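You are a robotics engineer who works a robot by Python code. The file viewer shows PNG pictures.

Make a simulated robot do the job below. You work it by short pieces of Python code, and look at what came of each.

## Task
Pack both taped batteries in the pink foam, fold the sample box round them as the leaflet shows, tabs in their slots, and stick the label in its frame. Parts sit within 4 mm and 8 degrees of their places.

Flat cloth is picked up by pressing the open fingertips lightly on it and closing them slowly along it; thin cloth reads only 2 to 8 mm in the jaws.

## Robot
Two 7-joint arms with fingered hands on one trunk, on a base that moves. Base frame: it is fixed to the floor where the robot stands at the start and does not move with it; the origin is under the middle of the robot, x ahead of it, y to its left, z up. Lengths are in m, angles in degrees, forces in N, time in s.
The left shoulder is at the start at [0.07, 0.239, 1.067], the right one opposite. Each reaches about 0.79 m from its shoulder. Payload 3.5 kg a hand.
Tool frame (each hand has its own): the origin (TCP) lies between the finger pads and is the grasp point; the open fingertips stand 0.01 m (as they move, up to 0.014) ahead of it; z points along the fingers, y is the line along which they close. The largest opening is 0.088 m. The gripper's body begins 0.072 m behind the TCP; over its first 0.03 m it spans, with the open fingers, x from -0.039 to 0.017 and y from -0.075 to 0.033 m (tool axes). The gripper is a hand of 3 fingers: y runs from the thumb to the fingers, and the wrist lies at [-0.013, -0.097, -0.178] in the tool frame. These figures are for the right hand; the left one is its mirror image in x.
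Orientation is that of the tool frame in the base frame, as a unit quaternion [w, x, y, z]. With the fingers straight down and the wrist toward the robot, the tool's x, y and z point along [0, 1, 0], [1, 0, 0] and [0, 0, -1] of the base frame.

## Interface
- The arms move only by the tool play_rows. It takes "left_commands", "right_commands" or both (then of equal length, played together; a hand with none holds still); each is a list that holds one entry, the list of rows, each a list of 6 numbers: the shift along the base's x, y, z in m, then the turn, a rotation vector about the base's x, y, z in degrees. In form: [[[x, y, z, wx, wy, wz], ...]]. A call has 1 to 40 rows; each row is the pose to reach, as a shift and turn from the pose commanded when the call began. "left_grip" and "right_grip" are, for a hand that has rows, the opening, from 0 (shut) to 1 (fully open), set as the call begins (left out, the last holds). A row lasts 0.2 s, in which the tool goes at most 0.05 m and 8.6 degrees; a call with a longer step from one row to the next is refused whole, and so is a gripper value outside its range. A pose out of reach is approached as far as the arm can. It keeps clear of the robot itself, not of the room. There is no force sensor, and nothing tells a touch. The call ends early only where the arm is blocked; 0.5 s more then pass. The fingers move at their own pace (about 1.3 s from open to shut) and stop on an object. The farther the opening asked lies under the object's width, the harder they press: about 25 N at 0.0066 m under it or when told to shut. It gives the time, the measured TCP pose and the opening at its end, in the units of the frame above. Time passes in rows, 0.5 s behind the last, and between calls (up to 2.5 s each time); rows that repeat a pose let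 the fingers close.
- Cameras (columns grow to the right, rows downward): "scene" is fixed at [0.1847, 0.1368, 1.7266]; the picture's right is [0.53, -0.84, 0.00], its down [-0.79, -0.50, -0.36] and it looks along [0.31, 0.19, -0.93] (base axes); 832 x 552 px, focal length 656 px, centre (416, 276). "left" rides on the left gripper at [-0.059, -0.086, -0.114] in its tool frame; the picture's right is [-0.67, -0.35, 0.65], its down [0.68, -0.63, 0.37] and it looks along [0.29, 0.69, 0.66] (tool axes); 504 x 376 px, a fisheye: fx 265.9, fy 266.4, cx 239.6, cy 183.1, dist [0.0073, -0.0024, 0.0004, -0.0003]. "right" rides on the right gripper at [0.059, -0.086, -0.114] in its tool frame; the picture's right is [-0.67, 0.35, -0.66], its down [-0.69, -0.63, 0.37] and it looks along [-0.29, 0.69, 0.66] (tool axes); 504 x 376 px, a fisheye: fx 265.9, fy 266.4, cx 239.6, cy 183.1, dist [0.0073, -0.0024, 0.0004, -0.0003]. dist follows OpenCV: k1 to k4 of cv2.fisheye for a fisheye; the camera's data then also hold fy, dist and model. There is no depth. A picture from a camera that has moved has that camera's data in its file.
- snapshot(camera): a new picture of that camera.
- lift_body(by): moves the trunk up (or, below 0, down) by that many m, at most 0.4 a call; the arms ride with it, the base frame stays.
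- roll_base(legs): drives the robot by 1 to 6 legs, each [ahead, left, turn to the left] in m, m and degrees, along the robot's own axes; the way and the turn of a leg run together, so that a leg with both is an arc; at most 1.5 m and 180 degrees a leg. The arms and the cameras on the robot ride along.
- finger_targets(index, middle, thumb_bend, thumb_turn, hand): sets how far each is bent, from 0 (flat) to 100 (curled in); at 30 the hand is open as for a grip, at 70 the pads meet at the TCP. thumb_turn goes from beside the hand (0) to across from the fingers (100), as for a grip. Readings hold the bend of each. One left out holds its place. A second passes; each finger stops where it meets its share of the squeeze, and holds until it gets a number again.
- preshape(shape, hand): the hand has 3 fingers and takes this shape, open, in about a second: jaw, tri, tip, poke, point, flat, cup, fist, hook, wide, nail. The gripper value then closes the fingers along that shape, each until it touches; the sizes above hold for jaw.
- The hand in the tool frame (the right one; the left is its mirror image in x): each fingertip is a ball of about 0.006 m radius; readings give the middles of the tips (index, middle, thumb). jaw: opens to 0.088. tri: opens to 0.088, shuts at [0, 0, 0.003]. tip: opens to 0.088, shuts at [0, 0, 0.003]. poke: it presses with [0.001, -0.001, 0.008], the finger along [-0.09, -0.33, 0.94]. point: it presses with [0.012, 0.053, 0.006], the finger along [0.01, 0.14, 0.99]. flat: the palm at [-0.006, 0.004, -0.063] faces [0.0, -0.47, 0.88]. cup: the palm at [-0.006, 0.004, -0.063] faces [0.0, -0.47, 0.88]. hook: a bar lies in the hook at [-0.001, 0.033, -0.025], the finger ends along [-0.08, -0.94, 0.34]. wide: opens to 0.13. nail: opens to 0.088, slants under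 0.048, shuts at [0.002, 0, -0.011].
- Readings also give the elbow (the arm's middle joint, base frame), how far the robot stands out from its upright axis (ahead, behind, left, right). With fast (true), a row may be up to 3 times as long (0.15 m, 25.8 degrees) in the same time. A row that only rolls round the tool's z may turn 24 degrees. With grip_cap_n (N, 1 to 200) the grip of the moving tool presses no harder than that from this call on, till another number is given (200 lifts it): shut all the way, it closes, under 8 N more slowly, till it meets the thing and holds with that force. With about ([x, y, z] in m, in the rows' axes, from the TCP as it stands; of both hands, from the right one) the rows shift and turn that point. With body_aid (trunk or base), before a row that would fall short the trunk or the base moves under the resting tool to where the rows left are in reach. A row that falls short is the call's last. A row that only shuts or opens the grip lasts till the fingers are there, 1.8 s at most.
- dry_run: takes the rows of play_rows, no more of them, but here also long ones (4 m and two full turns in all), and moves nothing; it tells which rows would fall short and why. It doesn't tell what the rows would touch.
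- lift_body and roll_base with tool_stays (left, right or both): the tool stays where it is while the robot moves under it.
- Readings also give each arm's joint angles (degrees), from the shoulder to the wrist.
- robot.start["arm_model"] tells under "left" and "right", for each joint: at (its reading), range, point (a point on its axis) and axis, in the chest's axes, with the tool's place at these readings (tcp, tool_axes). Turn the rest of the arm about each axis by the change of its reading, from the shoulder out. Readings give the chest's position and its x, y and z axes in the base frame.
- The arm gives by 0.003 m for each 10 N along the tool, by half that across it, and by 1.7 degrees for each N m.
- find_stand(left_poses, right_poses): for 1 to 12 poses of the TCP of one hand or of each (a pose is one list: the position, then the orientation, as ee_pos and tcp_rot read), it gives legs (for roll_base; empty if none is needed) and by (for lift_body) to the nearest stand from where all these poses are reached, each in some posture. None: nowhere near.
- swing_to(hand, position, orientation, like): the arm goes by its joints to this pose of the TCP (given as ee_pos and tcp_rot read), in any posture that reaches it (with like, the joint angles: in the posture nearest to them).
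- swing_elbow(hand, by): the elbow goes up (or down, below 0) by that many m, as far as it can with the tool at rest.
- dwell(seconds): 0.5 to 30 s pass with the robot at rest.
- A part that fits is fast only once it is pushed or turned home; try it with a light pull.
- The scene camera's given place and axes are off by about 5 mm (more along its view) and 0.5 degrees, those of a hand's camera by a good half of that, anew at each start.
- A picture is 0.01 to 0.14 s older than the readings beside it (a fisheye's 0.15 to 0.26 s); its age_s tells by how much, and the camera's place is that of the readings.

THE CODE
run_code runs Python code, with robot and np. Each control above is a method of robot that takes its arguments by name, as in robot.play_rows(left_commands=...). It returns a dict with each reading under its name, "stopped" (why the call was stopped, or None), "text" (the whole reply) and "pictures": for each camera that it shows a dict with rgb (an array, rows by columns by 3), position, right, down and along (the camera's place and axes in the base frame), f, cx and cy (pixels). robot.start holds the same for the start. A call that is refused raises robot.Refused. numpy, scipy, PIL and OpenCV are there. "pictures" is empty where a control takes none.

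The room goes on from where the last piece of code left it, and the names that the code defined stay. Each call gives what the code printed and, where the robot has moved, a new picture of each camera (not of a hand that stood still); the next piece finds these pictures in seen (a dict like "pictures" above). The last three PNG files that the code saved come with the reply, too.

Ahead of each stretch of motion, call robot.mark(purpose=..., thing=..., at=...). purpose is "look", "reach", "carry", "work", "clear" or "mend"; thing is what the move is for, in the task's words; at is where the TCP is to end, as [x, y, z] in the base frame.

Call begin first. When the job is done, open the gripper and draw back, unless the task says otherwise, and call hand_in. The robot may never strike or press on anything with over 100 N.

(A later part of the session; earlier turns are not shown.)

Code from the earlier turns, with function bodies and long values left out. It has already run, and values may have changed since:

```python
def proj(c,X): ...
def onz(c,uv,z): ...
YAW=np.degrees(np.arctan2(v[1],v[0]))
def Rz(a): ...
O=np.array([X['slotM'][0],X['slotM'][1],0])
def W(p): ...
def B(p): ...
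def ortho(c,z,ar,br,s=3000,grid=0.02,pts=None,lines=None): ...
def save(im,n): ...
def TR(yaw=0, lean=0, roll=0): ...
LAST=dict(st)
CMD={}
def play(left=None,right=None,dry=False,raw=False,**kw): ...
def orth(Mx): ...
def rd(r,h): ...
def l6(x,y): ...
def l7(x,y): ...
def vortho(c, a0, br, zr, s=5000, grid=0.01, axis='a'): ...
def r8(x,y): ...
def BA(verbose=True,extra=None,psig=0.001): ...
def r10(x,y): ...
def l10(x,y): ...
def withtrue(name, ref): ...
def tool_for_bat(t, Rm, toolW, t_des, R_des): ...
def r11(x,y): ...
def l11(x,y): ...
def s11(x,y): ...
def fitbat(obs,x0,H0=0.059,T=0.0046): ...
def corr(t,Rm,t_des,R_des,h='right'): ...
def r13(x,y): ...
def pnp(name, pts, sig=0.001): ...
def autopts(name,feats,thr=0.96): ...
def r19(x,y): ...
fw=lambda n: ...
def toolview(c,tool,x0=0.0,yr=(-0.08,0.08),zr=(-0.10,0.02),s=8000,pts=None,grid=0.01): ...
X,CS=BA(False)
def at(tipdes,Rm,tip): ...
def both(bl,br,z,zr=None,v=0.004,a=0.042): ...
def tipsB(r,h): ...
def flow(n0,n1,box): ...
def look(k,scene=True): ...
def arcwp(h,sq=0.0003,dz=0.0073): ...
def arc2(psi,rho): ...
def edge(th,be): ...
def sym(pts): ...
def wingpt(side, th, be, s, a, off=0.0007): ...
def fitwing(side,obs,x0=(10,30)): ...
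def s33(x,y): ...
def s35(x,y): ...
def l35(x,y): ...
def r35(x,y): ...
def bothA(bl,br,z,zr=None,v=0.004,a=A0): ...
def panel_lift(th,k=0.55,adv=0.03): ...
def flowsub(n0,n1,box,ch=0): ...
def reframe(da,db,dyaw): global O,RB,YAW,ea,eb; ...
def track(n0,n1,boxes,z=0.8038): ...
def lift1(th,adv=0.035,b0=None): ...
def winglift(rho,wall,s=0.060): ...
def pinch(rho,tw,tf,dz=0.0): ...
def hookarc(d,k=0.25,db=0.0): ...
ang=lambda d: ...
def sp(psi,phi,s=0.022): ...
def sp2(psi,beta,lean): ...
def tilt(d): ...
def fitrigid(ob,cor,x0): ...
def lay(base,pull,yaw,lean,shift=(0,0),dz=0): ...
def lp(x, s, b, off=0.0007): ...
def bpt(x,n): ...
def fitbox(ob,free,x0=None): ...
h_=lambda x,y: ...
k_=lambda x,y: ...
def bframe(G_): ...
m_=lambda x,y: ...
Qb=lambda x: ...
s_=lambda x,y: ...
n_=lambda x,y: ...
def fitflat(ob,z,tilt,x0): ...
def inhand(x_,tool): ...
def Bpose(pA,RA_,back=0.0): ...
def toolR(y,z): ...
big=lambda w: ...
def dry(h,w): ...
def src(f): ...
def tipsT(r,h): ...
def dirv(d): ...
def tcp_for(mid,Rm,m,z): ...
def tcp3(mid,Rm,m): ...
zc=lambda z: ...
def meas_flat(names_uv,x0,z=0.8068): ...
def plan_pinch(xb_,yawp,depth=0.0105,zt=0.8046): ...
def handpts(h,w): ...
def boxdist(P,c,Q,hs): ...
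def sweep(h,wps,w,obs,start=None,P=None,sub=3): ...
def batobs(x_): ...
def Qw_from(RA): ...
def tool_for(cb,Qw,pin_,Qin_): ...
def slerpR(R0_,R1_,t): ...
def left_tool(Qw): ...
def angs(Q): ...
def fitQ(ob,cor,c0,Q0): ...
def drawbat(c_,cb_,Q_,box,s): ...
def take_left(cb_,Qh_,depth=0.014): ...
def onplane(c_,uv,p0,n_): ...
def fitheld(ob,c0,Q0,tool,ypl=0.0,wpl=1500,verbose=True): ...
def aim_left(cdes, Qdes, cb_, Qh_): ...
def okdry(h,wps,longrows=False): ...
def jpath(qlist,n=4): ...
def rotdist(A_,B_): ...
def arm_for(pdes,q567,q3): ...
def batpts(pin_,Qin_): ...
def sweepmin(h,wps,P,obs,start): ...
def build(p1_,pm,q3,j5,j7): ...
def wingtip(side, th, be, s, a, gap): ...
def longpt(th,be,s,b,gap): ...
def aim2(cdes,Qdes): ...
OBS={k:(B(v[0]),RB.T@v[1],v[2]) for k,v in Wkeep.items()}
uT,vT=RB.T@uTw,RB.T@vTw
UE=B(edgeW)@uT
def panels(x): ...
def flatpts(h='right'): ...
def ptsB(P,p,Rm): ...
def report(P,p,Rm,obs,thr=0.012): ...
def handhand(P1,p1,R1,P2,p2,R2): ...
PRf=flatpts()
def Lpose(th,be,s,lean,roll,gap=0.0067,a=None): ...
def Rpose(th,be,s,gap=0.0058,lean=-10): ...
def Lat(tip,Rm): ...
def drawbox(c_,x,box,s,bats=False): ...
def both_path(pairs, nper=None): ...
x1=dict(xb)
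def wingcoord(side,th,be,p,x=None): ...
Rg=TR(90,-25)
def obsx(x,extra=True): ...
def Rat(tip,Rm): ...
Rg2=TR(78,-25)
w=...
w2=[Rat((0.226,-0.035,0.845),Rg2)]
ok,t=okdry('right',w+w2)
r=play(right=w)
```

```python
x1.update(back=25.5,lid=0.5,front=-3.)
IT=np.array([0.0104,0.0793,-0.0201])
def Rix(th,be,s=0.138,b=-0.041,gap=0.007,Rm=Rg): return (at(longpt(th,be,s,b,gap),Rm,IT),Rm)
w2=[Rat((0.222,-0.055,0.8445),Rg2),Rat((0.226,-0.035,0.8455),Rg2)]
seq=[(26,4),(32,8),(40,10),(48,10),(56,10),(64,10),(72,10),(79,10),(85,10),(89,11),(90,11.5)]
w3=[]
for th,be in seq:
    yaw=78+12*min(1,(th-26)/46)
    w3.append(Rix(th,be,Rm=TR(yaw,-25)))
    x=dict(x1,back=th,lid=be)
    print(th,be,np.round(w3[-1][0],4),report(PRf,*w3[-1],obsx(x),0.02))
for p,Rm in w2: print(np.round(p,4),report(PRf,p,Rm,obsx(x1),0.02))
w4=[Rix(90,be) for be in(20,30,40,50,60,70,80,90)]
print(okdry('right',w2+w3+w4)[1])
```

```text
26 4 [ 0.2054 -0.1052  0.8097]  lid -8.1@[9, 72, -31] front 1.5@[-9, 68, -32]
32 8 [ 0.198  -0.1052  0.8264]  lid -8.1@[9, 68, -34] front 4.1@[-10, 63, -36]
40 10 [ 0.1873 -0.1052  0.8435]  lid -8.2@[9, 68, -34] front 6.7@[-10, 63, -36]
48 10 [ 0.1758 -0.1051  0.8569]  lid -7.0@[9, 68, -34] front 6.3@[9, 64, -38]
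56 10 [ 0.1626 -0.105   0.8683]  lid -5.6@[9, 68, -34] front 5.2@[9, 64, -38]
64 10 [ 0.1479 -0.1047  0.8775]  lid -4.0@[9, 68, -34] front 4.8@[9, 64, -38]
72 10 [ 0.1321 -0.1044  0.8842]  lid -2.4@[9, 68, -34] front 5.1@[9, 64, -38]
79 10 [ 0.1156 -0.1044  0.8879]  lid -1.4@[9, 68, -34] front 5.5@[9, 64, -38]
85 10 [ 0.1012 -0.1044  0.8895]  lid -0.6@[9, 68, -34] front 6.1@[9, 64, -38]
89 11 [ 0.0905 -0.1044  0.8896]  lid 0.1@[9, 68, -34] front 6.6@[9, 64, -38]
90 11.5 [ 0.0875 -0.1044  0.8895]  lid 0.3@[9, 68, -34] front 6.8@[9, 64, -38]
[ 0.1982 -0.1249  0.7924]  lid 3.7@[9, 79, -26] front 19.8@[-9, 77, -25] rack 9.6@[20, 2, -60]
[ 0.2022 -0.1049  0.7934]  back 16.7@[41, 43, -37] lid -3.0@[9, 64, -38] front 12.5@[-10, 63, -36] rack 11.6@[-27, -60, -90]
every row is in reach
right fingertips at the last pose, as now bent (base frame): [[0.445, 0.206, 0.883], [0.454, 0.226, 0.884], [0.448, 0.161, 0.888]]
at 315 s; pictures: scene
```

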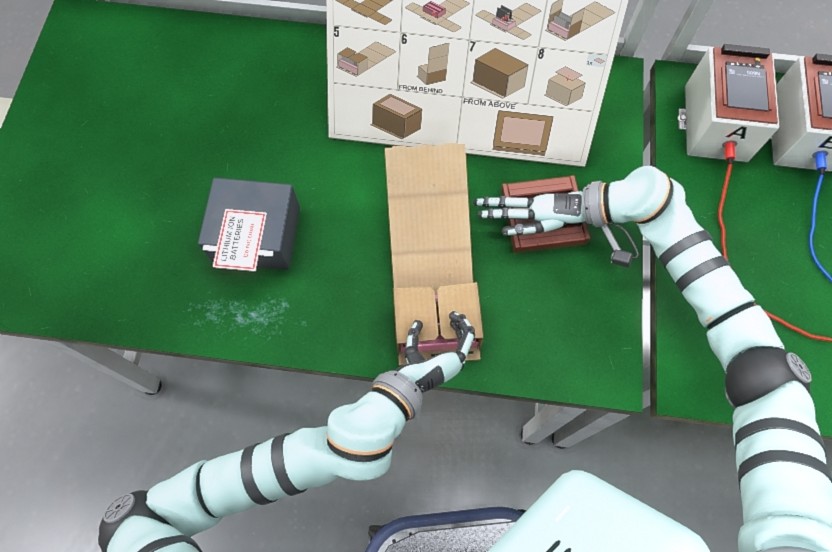

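```python
w2=[Rat((0.224,-0.058,0.8435),TR(77,-25)),Rat((0.232,-0.036,0.8435),TR(77,-25))]
for p,Rm in w2: print(np.round(p,4),report(PRf,p,Rm,obsx(x1),0.02))
ok,t=okdry('right',w2+w3);print(t)
if ok:
    robot.mark(purpose='work',thing='fold the back wall of the box upright',at=W(w3[-1][0]).tolist())
    r=play(right=w2+w3)
    print(tipsB(r,'right'),tipsB(r,'left'))
    look(116)
    x1.update(back=90,lid=11.5,front=-3)
    save(drawbox(CS['R116'],x1,(100,0,504,376),2.6),'a.png')
    save(drawbox(CS['L116'],x1,(100,0,504,376),2.6),'b.png')
    save(vortho(CS['R116'],-0.0593,(-0.04,0.16),(0.79,1.0),s=4500,axis='b'),'c.png')
```

```text
[ 0.199  -0.1275  0.7914]  lid 6.6@[9, 79, -26] rack 8.6@[20, 2, -60]
[ 0.207  -0.1055  0.7914]  back 19.8@[41, 43, -37] lid 1.0@[9, 64, -38] front 13.5@[-10, 63, -36] rack 9.6@[-27, -60, -90]
every row is in reach
right fingertips at the last pose, as now bent (base frame): [[0.492, 0.241, 0.941], [0.501, 0.26, 0.941], [0.495, 0.196, 0.945]]
t 318.2 stopped None
left [0.022  0.0037 0.8806] y [ 0.002 -0.996  0.092] z [ 0.907 -0.037 -0.42 ] w 0.0357 q [37.7, 43.4, -51.2, 135.8, 14.9, -58.3, -4.9]
right [ 0.0882 -0.1062  0.8882] y [0.004 0.905 0.425] z [-0.004  0.425 -0.905] w 0.0 q [52.8, 46.4, -31.5, 93.3, -92.4, 73.8, 105.2]
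   right meas-cmd mm [ 0.7 -1.9 -1.3] deg [ 0.13  0.29 -0.13]
[[ 0.0795 -0.0414  0.9414]
 [ 0.0973 -0.0323  0.9403]
 [ 0.0545 -0.0805  0.9449]] [[ 0.0225 -0.0198  0.8772]
 [ 0.0284 -0.0185  0.8902]
 [ 0.0242  0.0275  0.8775]]
L116 tool [0.0221 0.0035 0.8807] dev mm [[0.7, -0.5, 0.8], [-0.1, 0.3, -0.1], [-0.6, 0.3, -0.7]] [[0.0, -0.01, -0.08], [0.01, -0.01, 0.1], [-0.01, 0.02, -0.02]]
R116 tool [ 0.088  -0.1052  0.8891] dev mm [[0.3, 0.3, 0.5], [0.2, -1.1, -0.9], [-0.5, 0.8, 0.4]] [[0.08, 0.03, -0.03], [0.02, 0.13, -0.05], [-0.1, -0.16, 0.08]]
at 318 s; pictures: scene, right, a.png, b.png, c.png
```

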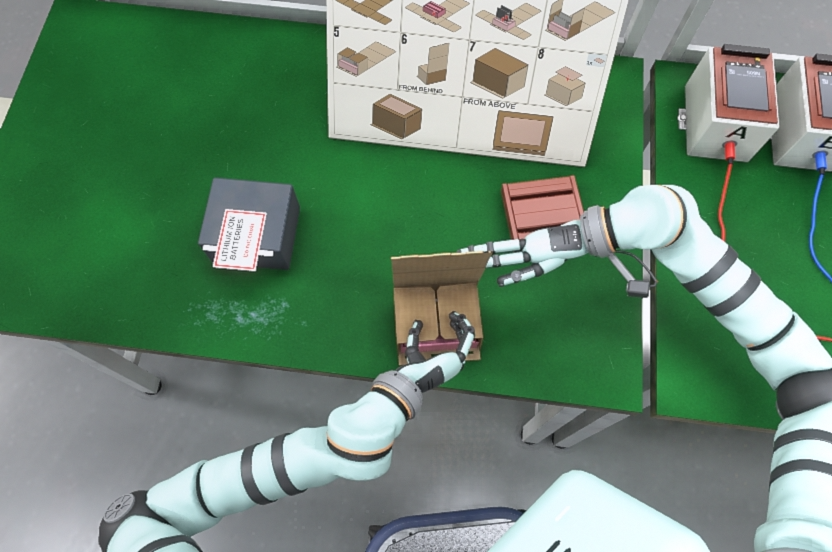

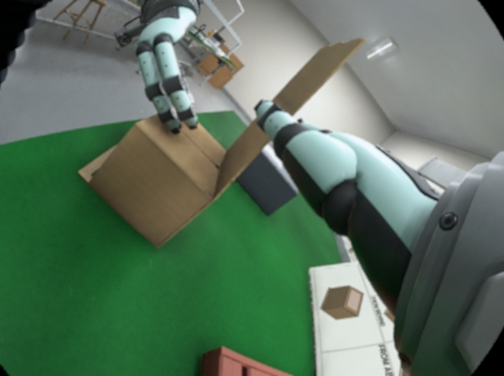

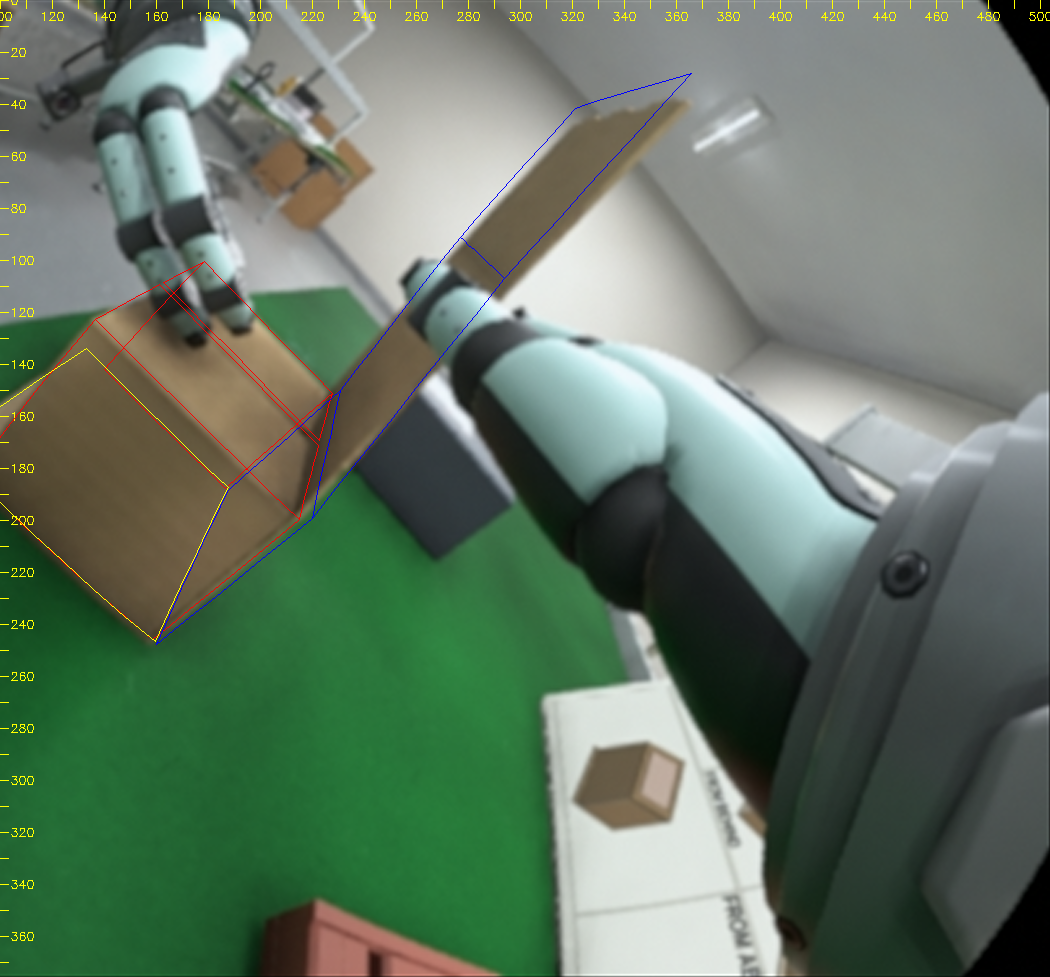

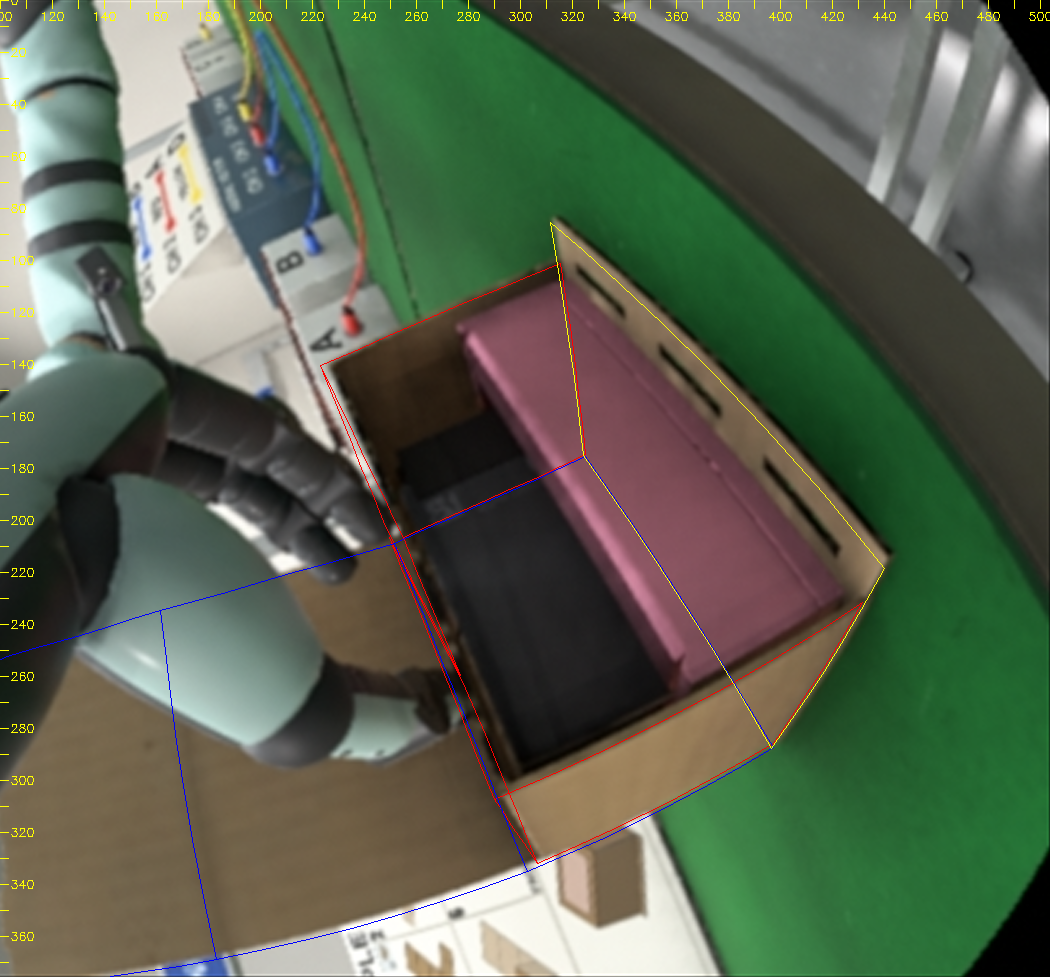

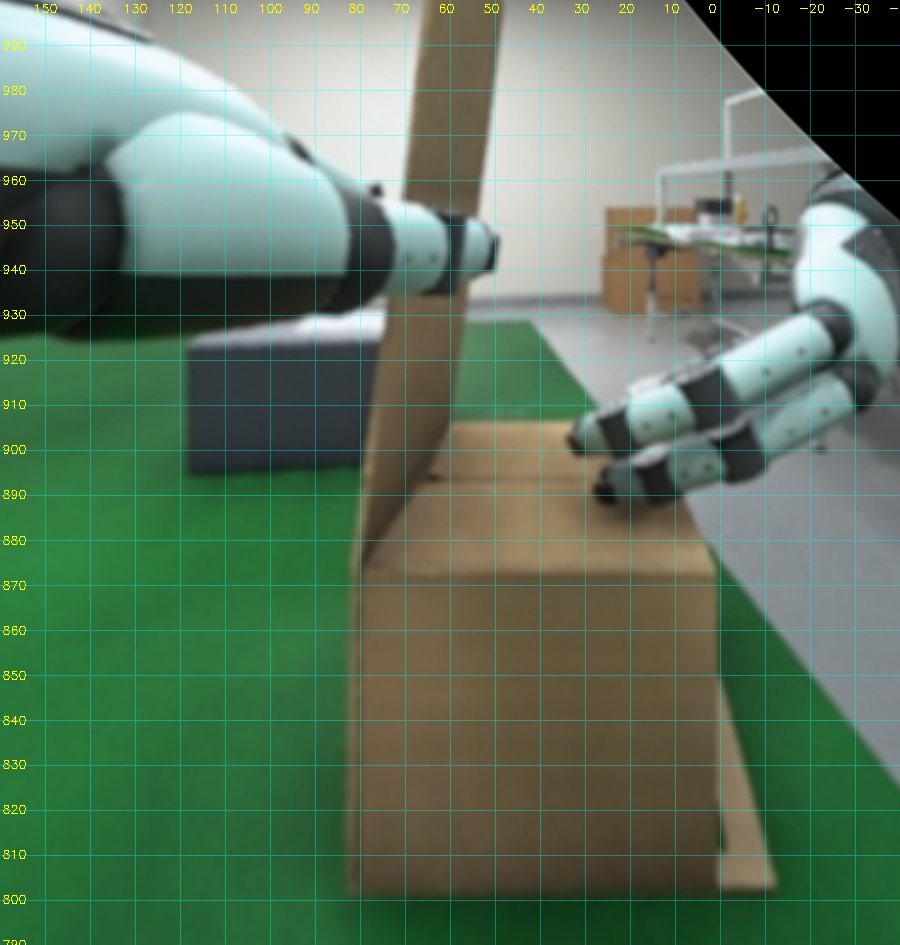

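```python
print([ (j['range']) for j in robot.start['arm_model']['left']['joints']] if 'joints' in robot.start['arm_model']['left'] else robot.start['arm_model']['left'])
RL0=TR(-90,-5.3,65)
for nm,w in {'back':[((-0.03,0.004,0.878),RL0),((-0.06,0.004,0.878),RL0),((-0.08,0.004,0.878),RL0),((-0.10,0.004,0.878),RL0)],
          'back80':[((-0.01,0.004,0.878),TR(-90,-5.3,80)),((-0.06,0.004,0.87),TR(-90,-5.3,80)),((-0.08,0.004,0.87),TR(-90,-5.3,80)),((-0.10,0.004,0.87),TR(-90,-5.3,80))],
          'side':[((-0.02,0.004,0.878),RL0),((-0.03,0.06,0.878),RL0),((-0.03,0.13,0.878),RL0)]}.items():
    print(nm); dry('left',w)
save(np.hstack([ortho(CS[k],0.8038,(-0.03,0.02),(-0.08,0.08),s=4000) for k in('L115','L116')]),'a.png')
```

```text
{'at': [-41.87, 79.98, 94.66, 121.42, 137.32, -108.02, 52.17], 'range': [[-66.0, 170.0], [-23.0, 147.0], [-147.0, 147.0], [2.0, 144.0], [-164.0, 164.0], [-164.0, 164.0], [-172.0, 172.0]], 'point': [[0.037, 0.1713, 0.001], [0.0236, 0.2372, 0.0059], [-0.004, 0.323, 0.0003], [-0.0531, 0.5297, 0.0109], [0.0032, 0.5286, 0.0886], [0.122, 0.4694, 0.2307], [0.1648, 0.4695, 0.1962]], 'axis': [[0.0011, -0.9549, -0.297], [0.7462, 0.1986, -0.6355], [0.3055, -0.9502, 0.0618], [0.7917, 0.2174, -0.5709], [-0.6107, 0.3047, -0.7309], [-0.8183, -0.5303, -0.2217], [-0.7798, -0.0016, 0.626]], 'slides': [False, False, False, False, False, False, False], 'tcp': [0.2596, 0.4571, 0.0821], 'tool_axes': [[0.0002, 1.0, 0.0028], [0.9693, -0.0009, 0.246], [0.246, 0.0027, -0.9693]], 'ax': array([[ 0.0011, -0.9549, -0.297 ],
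       [ 0.7462,  0.1986, -0.6355],
       [ 0.3055, -0.9502,  0.0618],
       [ 0.7917,  0.2174, -0.5709],
       [-0.6107,  0.3047, -0.7309],
       [-0.8183, -0.5303, -0.2217],
       [-0.7798, -0.0016,  0.626 ]]), 'pt': array([[ 0.037 ,  0.1713,  0.001 ],
       [ 0.0236,  0.2372,  0.0059],
       [-0.004 ,  0.323 ,  0.0003],
       [-0.0531,  0.5297,  0.0109],
       [ 0.0032,  0.5286,  0.0886],
       [ 0.122 ,  0.4694,  0.2307],
       [ 0.1648,  0.4695,  0.1962]]), 'R0': array([[ 0.0002,  0.9693,  0.246 ],
       [ 1.    , -0.0009,  0.0027],
       [ 0.0028,  0.246 , -0.9693]])}
back
left hand would fall short: row 2, 3, 4 (row 2: joint 4 at its end (1 is at the shoulder); short by 0.024 m and 0.0 degrees; the last pose is in reach with the trunk moved by 0.05 m; with body_aid the robot looks for a place from which the rows are in reach)
left fingertips at the last pose, as now bent (base frame): [[0.335, 0.154, 0.875], [0.34, 0.158, 0.888], [0.308, 0.192, 0.875]]
back80
every row is in reach
left fingertips at the last pose, as now bent (base frame): [[0.337, 0.155, 0.867], [0.338, 0.157, 0.882], [0.308, 0.193, 0.868]]
side
left hand would fall short: row 2, 3 (row 2: the arm would meet the robot's body; short by 0.013 m and 0.0 degrees; another posture of the arm reaches the last pose; with body_aid the robot looks for a place from which the rows are in reach)
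left fingertips at the last pose, as now bent (base frame): [[0.317, 0.297, 0.875], [0.321, 0.301, 0.888], [0.29, 0.335, 0.875]]
at 318 s; pictures: scene, a.png
```

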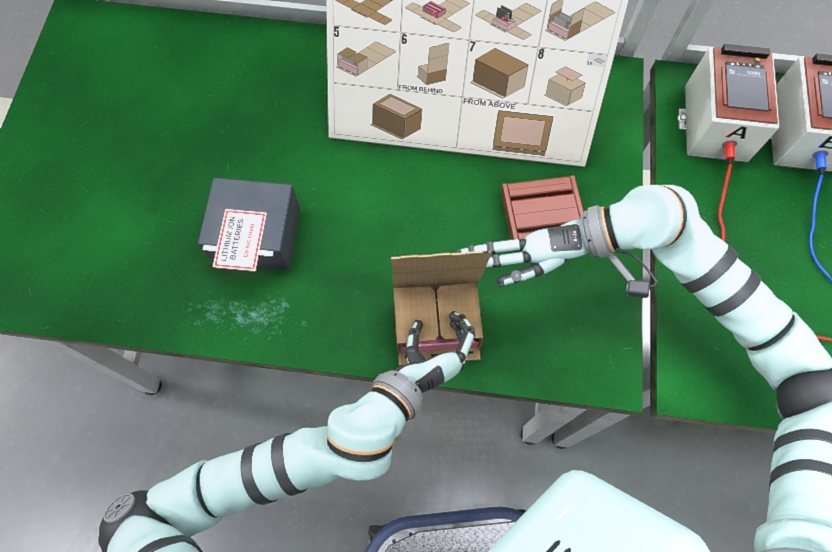

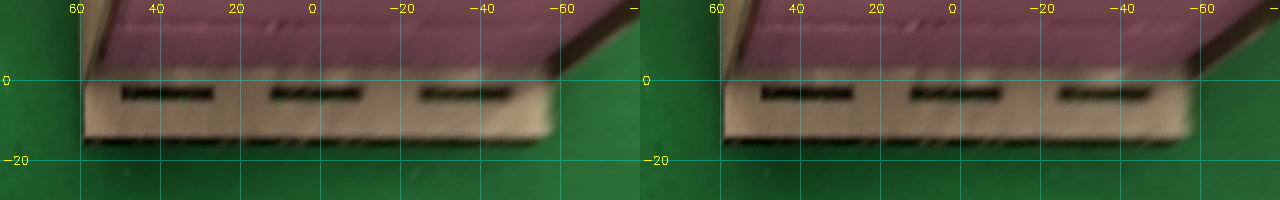

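```python
LI=tipsT(LAST,'left');print(LI)
PLj=handpts('left',0.036)
def Lix(tip,roll,lean=-5.3,yaw=-90):
    Rm=TR(yaw,lean,roll);return (at(tip,Rm,LI[0]),Rm)
def Rlid(phi,s=0.138,gap=0.006,b=-0.041,th=91.5): return Rix(th,180-phi-th,s=s,gap=gap,b=b)
print(CMD['left'][0],B(CMD['left'][0]),B(CMD['left'][0]+CMD['left'][1]@LI[0]))
Lnow=(B(CMD['left'][0]),CMD['left'][1])
seqA=[(73,Lnow),(65,Lnow),(57,Lnow),(50,Lix((0.020,-0.0195,0.8768),69)),(44,Lix((0.018,-0.0195,0.877),73)),(38,Lix((0.016,-0.0195,0.8774),77)),(33,Lix((0.014,-0.0195,0.8778),80)),(30,Lix((0.013,-0.0195,0.878),82)),(29.5,Lix((0.013,-0.0195,0.878),82))]
for phi,Lp in seqA:
    x=dict(x1,back=91.5,lid=180-phi-91.5);Rp=Rlid(phi)
    o=obsx(x)
    print(phi,'L:',report(PLj,*Lp,{k:o[k] for k in('lid','front','table','flapL','flapR')},0.03),'| R:',report(PRf,*Rp,o,0.012),'| hh %.3f'%handhand(PLj,*Lp,PRf,*Rp))
Ls,Rs=both_path([(Lp,Rlid(phi),1) for phi,Lp in seqA])
play(left=Ls,right=Rs,raw=True,dry=True);
```

```text
[[-0.0049  0.0231  0.0027]
 [ 0.0095  0.023   0.0026]
 [ 0.0001 -0.024   0.0024]]
[0.4194 0.244  0.8799] [0.0215 0.0037 0.8799] [ 0.0219 -0.0198  0.8765]
73 L:  flapL -4.3@[0, -24, 3] flapR -4.4@[-5, 24, 3] | R:  lid -0.0@[9, 68, -34] front 6.9@[9, 64, -38] | hh 0.050
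65 L:  flapL -4.3@[0, -24, 3] flapR -4.4@[-5, 24, 3] | R:  lid 1.0@[9, 68, -34] front 8.0@[9, 64, -38] | hh 0.043
57 L:  flapL -4.3@[0, -24, 3] flapR -4.4@[-5, 24, 3] | R:  lid 1.8@[9, 82, -23] front 9.2@[9, 64, -38] | hh 0.038
50 L:  lid 28.2@[9, 24, 3] flapL -3.9@[0, -24, 3] flapR -4.1@[-5, 24, 3] | R:  lid 2.2@[9, 82, -23] front 10.3@[9, 64, -38] | hh 0.035
44 L:  lid 24.8@[9, 24, 3] flapL -3.6@[0, -24, 3] flapR -3.9@[-5, 24, 3] | R:  lid 2.4@[9, 82, -23] front 11.3@[9, 64, -38] | hh 0.033
38 L:  lid 20.5@[9, 24, 3] front 25.3@[11, 38, -14] flapL -3.1@[0, -24, 3] flapR -3.5@[-5, 24, 3] | R:  lid 2.6@[9, 82, -23] | hh 0.028
33 L:  lid 16.3@[9, 24, 3] front 19.4@[11, 38, -14] flapL -2.6@[0, -24, 3] flapR -3.1@[-5, 24, 3] | R:  lid 2.8@[9, 82, -23] | hh 0.025
30 L:  lid 13.5@[9, 24, 3] front 15.9@[11, 38, -14] flapL -2.6@[0, -31, -11] flapR -2.9@[-5, 24, 3] | R:  lid 2.9@[9, 82, -23] | hh 0.023
29.5 L:  lid 12.9@[9, 24, 3] front 15.2@[11, 38, -14] flapL -2.6@[0, -31, -11] flapR -2.9@[-5, 24, 3] | R:  lid 2.9@[9, 82, -23] | hh 0.022
9 rows every row is in reach
left fingertips at the last pose, as now bent (base frame): [[0.426, 0.221, 0.878], [0.427, 0.223, 0.893], [0.398, 0.258, 0.879]]
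right fingertips at the last pose, as now bent (base frame): [[0.453, 0.213, 0.914], [0.462, 0.231, 0.913], [0.456, 0.167, 0.917]]
at 318 s; pictures: scene
```

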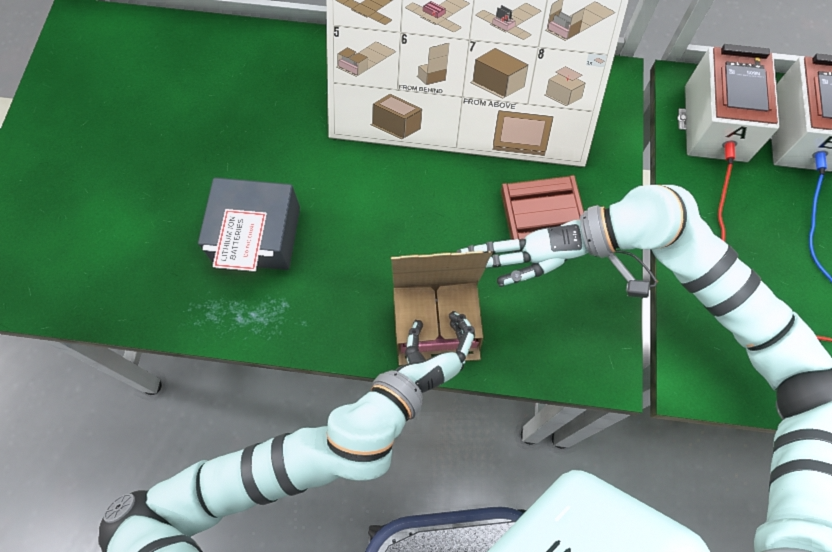

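```python
robot.mark(purpose='work',thing='fold the lid down over the flaps',at=W(Rlid(0)[0]).tolist())
r=play(left=Ls,right=Rs,raw=True)
print(tipsB(r,'right'),tipsB(r,'left'))
look(117)
x1.update(back=91.5,lid=58,front=-3)
save(vortho(CS['L117'],0.002,(-0.08,0.08),(0.795,0.93),s=6000),'b.png')
save(vortho(CS['R117'],-0.0593,(-0.10,0.13),(0.79,0.99),s=4500,axis='b'),'c.png')
```

```text
t 320.4 stopped None
left [0.0098 0.0035 0.8817] y [ 0.003 -0.996  0.091] z [ 0.99  -0.011 -0.142] w 0.0352 q [26.5, 38.8, -52.8, 133.6, -16.6, -46.2, -8.7]
right [ 0.0388 -0.104   0.8615] y [0.003 0.904 0.428] z [-0.003  0.428 -0.904] w 0.0806 q [44.2, 48.4, -31.2, 103.9, -94.3, 68.4, 109.4]
   left meas-cmd mm [-1.2 -0.5  0.6] deg [0.06 0.22 0.12]
   right meas-cmd mm [ 0.1  0.4 -0.6] deg [ 0.36  0.21 -0.11]
[[ 0.0295 -0.04    0.9137]
 [ 0.0478 -0.0303  0.9139]
 [ 0.005  -0.0786  0.9183]] [[ 0.0121 -0.0212  0.878 ]
 [ 0.0138 -0.0186  0.8928]
 [ 0.0121  0.0275  0.879 ]]
L117 tool [0.0107 0.0031 0.882 ] dev mm [[0.6, -1.3, 1.2], [-0.9, 0.4, -0.3], [0.3, 0.9, -0.9]] [[0.01, -0.01, 0.0], [0.02, 0.12, 0.06], [-0.03, -0.1, -0.06]]
R117 tool [ 0.0387 -0.1043  0.8618] dev mm [[-0.2, -0.3, 0.0], [0.2, 0.3, -0.3], [0.0, -0.0, 0.3]] [[0.17, 0.06, -0.04], [0.09, 0.08, -0.04], [-0.27, -0.14, 0.07]]
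at 320 s; pictures: scene, right, left, b.png, c.png
```

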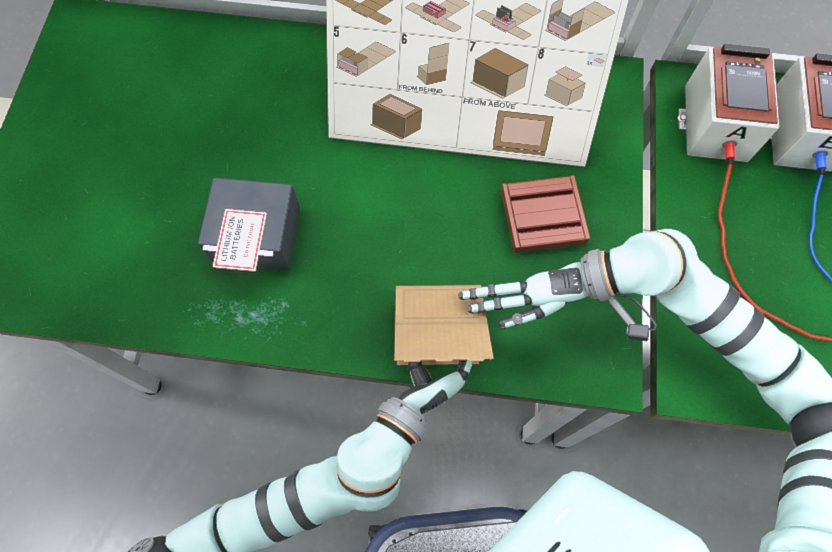

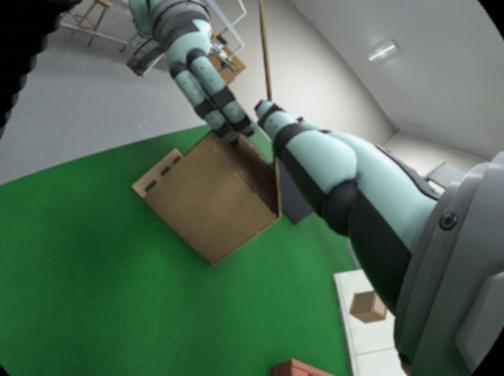

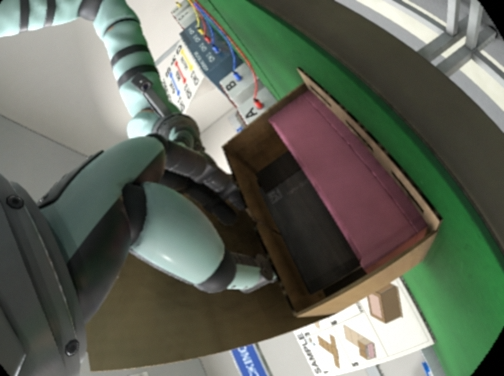

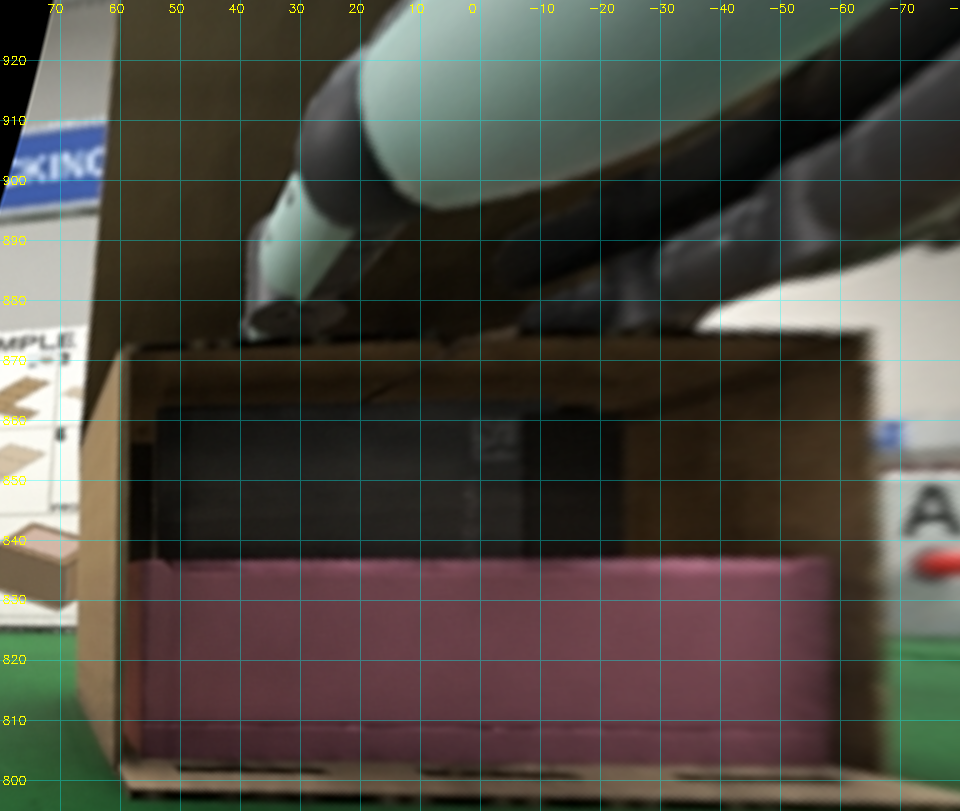

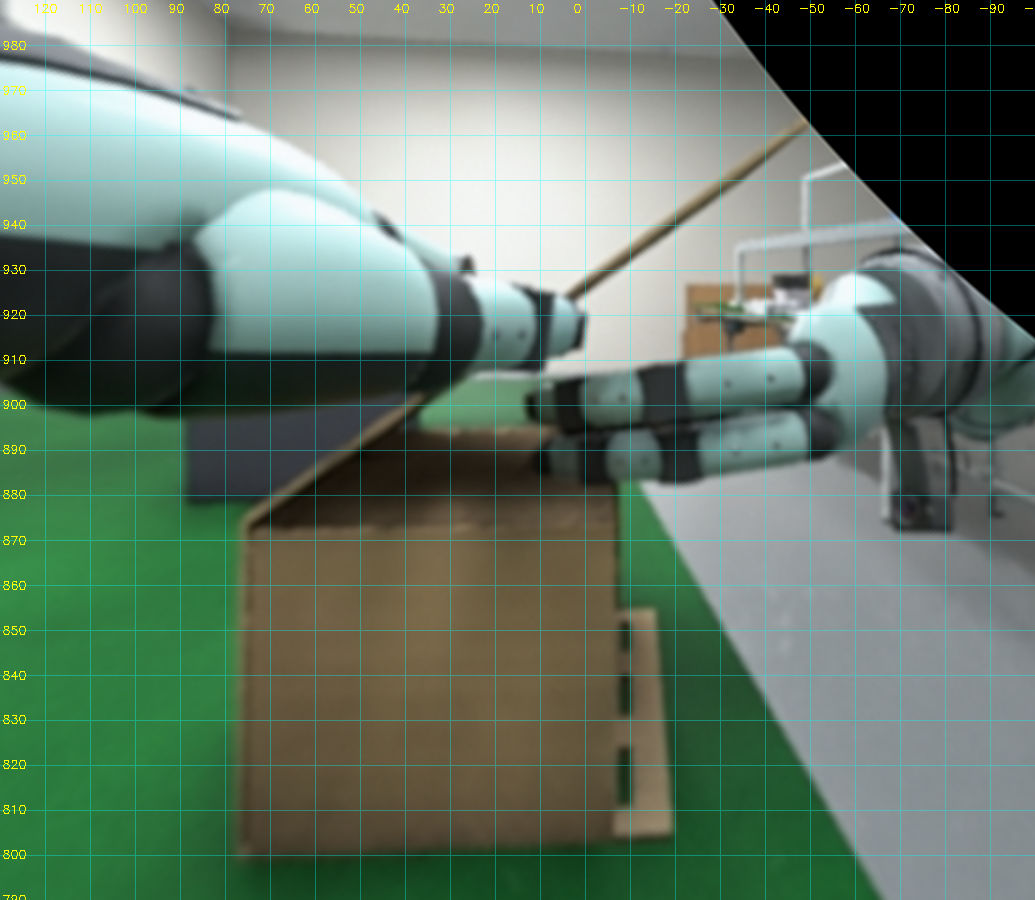

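```python
def vpx(c,a0,u,z,axis='a'): return proj(c,W(np.array([a0,u,z]) if axis=='a' else np.array([u,a0,z])))
c=CS['R117']
for nm,u,z,zz in(('back bottom R',0.0765,0.7995,0.802),('lip R',-0.019,0.8045,0.803),('lip L',-0.0152,0.855,0.8038),('top back',0.0755,0.8735,0.8765),('wall top front',-0.007,0.874,0.8743),('wall bottom front',-0.006,0.8045,0.803)):
    print(nm,B(onz(c,vpx(c,-0.0593,u,z,'b'),zz)))
save(ortho(CS['R117'],0.8035,(-0.04,0.10),(-0.09,0.08),s=6000,grid=0.01),'a.png')
save(ortho(CS['L117'],0.8035,(-0.04,0.10),(-0.09,0.08),s=6000,grid=0.01),'b.png')
save(ortho(CS['S117'],0.877,(-0.11,0.12),(-0.11,0.10),s=4500,grid=0.01),'c.png')
```

```text
back bottom R [ 0.0746 -0.0627  0.802 ]
lip R [-0.019  -0.0572  0.803 ]
lip L [-0.0118  0.0614  0.8038]
top back [ 0.0703 -0.0688  0.8765]
wall top front [-0.0071 -0.0603  0.8743]
wall bottom front [-0.0058 -0.0572  0.803 ]
at 320 s; pictures: a.png, b.png, c.png
```

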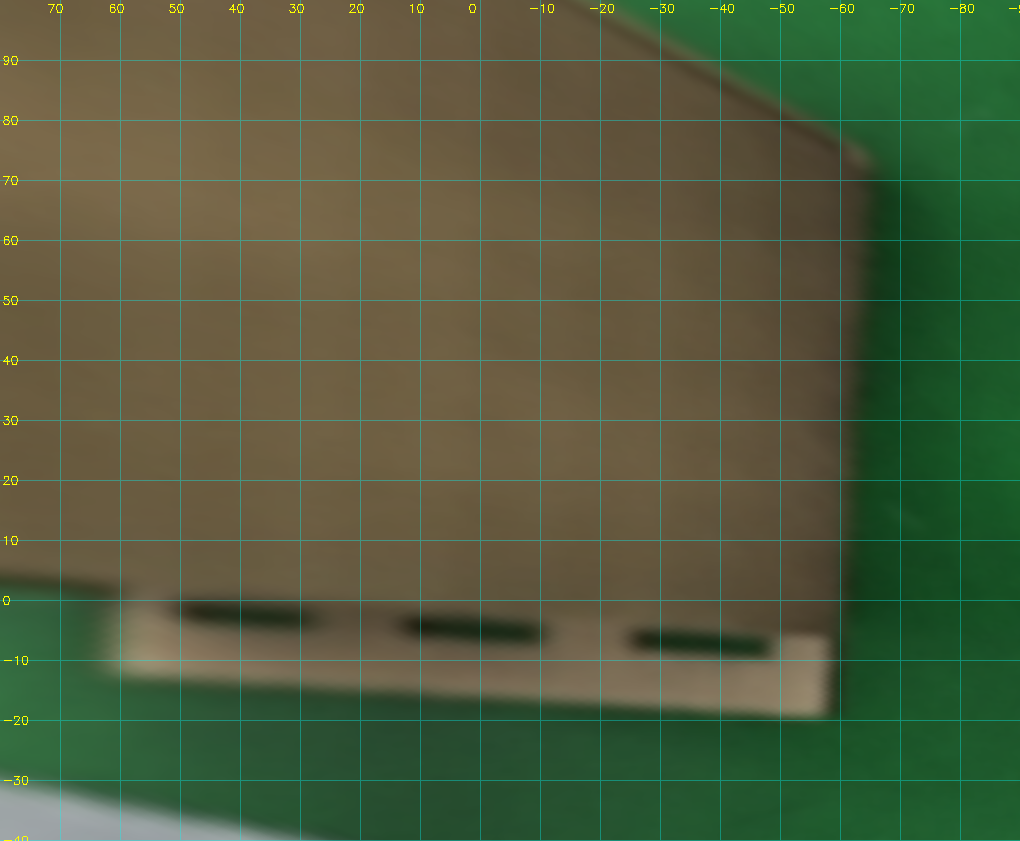

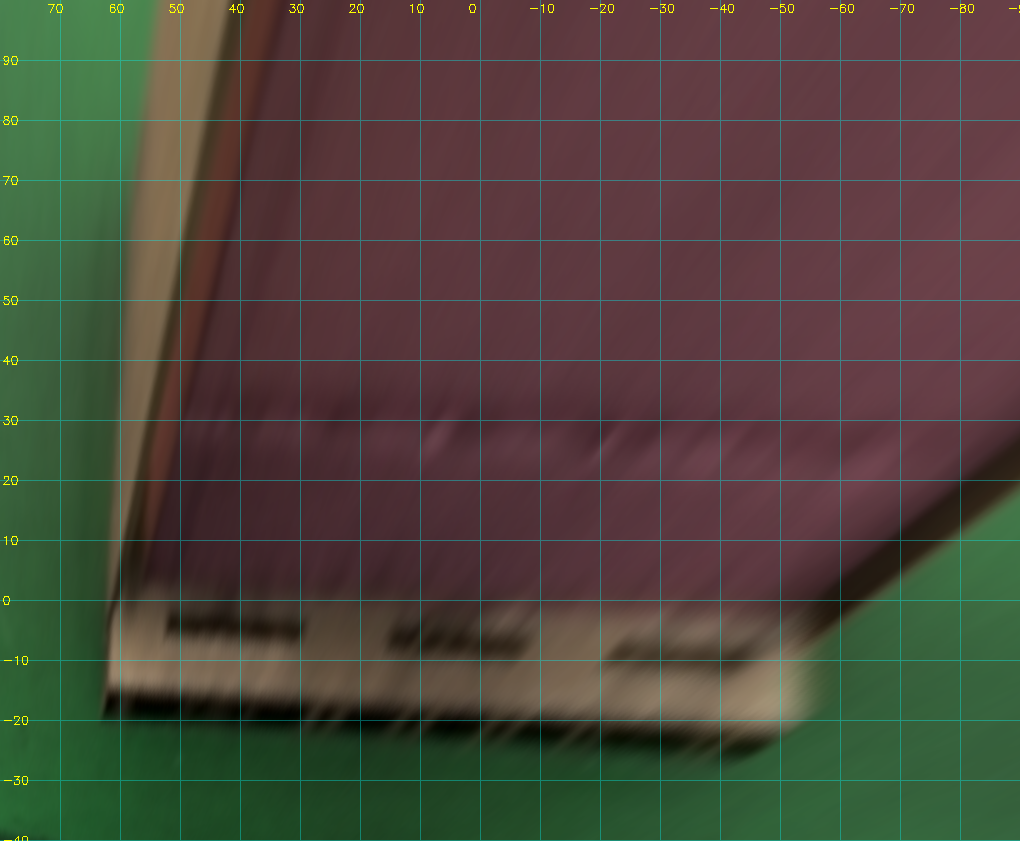

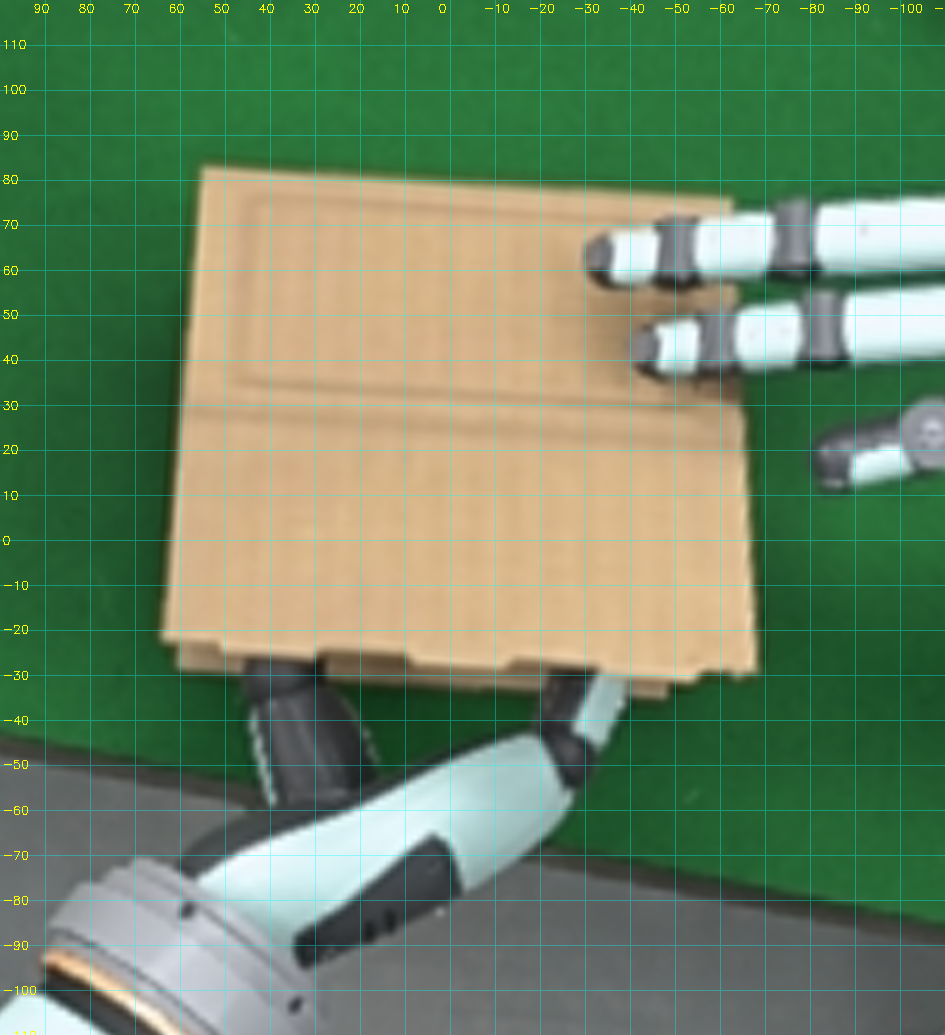

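```python
def reframe2(da,db,dy):
    global uT,UE
    Q=Rz(-dy);t=np.array([da,db,0])
    for k,(c_,Q_,hs) in list(OBS.items()): OBS[k]=(Q@(c_-t),Q@Q_,hs)
    reframe(da,db,dy)
reframe2(-0.0048,0.001,-3.4)
print(O,YAW,OBS['table'][0],OBS['table'][1][:,0])
Rg=CMD['right'][1]
print('tips',tipsB(LAST,'left'),tipsB(LAST,'right'))
print('cmd L index',B(CMD['left'][0]+CMD['left'][1]@LI[0]),'cmd R index',B(CMD['right'][0]+CMD['right'][1]@IT))
def Rlid(phi,s=0.131,gap=0.0045,b=-0.040,th=91.5): return Rix(th,180-phi-th,s=s,gap=gap,b=b,Rm=Rg)
print(B(W(Rlid(35)[0])+Rg@IT))
yl=-86.6
seqB=[(33.5,0.1312,Lix((0.018,-0.0195,0.8815),82,yaw=yl)),(31,0.131,Lix((0.009,-0.0195,0.883),82,yaw=yl)),(27,0.1307,Lix((-0.007,-0.0195,0.882),82,yaw=yl)),
      (22,0.1303,Lix((-0.033,-0.018,0.875),82,yaw=yl)),(17,0.130,Lix((-0.063,-0.016,0.867),83,yaw=yl)),(12,0.1297,Lix((-0.090,-0.014,0.866),84,yaw=yl)),
      (7,0.1294,Lix((-0.097,-0.014,0.879),85,yaw=yl)),(3.5,0.1292,Lix((-0.095,-0.014,0.895),85,yaw=yl)),(2,0.129,Lix((-0.078,-0.014,0.897),84,yaw=yl)),(1.5,0.129,Lix((-0.060,-0.014,0.893),82,yaw=yl)),(1.5,0.129,Lix((-0.059,-0.014,0.892),82,yaw=yl))]
for phi,s_,Lp in seqB:
    x=dict(x1,back=91.5,lid=180-phi-91.5);Rp=Rlid(phi,s_)
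    o=obsx(x)
    print(phi,'L:',report(PLj,*Lp,{k:o[k] for k in('lid','front','table')},0.03),'| R:',report(PRf,*Rp,o,0.012),'| hh %.3f'%handhand(PLj,*Lp,PRf,*Rp))
Ls,Rs=both_path([(Lp,Rlid(phi,s_),1) for phi,s_,Lp in seqB])
play(left=Ls,right=Rs,raw=True,dry=True);
```

```text
[0.3998 0.2262 0.    ] 32.956792401422895 [ 0.3541 -0.05    0.782 ] [ 0.9906 -0.1372  0.    ]
tips [[ 0.0182 -0.0212  0.878 ]
 [ 0.0198 -0.0184  0.8928]
 [ 0.0153  0.0274  0.879 ]] [[ 0.0366 -0.0389  0.9137]
 [ 0.0543 -0.0281  0.9139]
 [ 0.0145 -0.0788  0.9183]]
cmd L index [ 0.019  -0.0194  0.878 ] cmd R index [ 0.0355 -0.04    0.9138]
[ 0.037  -0.04    0.9135]
33.5 L:  lid 11.8@[9, 24, 3] front 15.7@[11, 38, -14] | R:  lid 1.2@[9, 82, -23] | hh 0.020
31 L:  lid 12.4@[9, 24, 3] front 14.1@[10, 33, -8] | R:  lid 1.3@[9, 82, -23] | hh 0.023
27 L:  lid 15.6@[9, 24, 3] front 15.6@[9, 24, 3] | R:  lid 1.4@[9, 82, -23] | hh 0.033
22 L:  front 25.5@[9, 24, 3] | R:  lid 1.5@[9, 82, -23] | hh 0.055
17 L:  | R:  lid 1.6@[9, 82, -23] | hh 0.078
12 L:  | R:  lid 1.1@[-9, 88, -16] | hh 0.098
7 L:  front 14.4@[9, 24, 3] | R:  flapR 7.6@[-9, 88, -16] lid -0.4@[-9, 88, -16] | hh 0.102
3.5 L:  front 11.8@[-5, 24, 3] | R:  wallR 9.7@[-9, 68, -32] flapR 4.3@[-9, 88, -16] lid -1.5@[-9, 88, -16] | hh 0.101
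2 L:  front 3.2@[-5, 24, 3] | R:  wallR 8.3@[-9, 68, -32] flapR 2.8@[-9, 88, -16] lid -2.0@[-9, 88, -16] | hh 0.088
1.5 L:  front 0.8@[0, -31, -11] | R:  wallR 7.8@[-9, 68, -32] flapR 2.3@[-9, 88, -16] lid -2.1@[-9, 88, -16] | hh 0.075
1.5 L:  front -0.1@[0, -31, -11] | R:  wallR 7.8@[-9, 68, -32] flapR 2.3@[-9, 88, -16] lid -2.1@[-9, 88, -16] | hh 0.074
11 rows left hand would fall short: row 7, 8, 9, 10, 11 (row 7: joint 4 at its end (1 is at the shoulder); short by 0.011 m and 1.0 degrees; the last pose is in reach with the trunk moved by 0.05 m; with body_aid the robot looks for a place from which the rows are in reach)
left fingertips at the last pose, as now bent (base frame): [[0.358, 0.182, 0.892], [0.359, 0.185, 0.907], [0.33, 0.221, 0.893]]
right fingertips at the last pose, as now bent (base frame): [[0.444, 0.207, 0.882], [0.454, 0.226, 0.882], [0.448, 0.162, 0.886]]
at 320 s; pictures: scene
```

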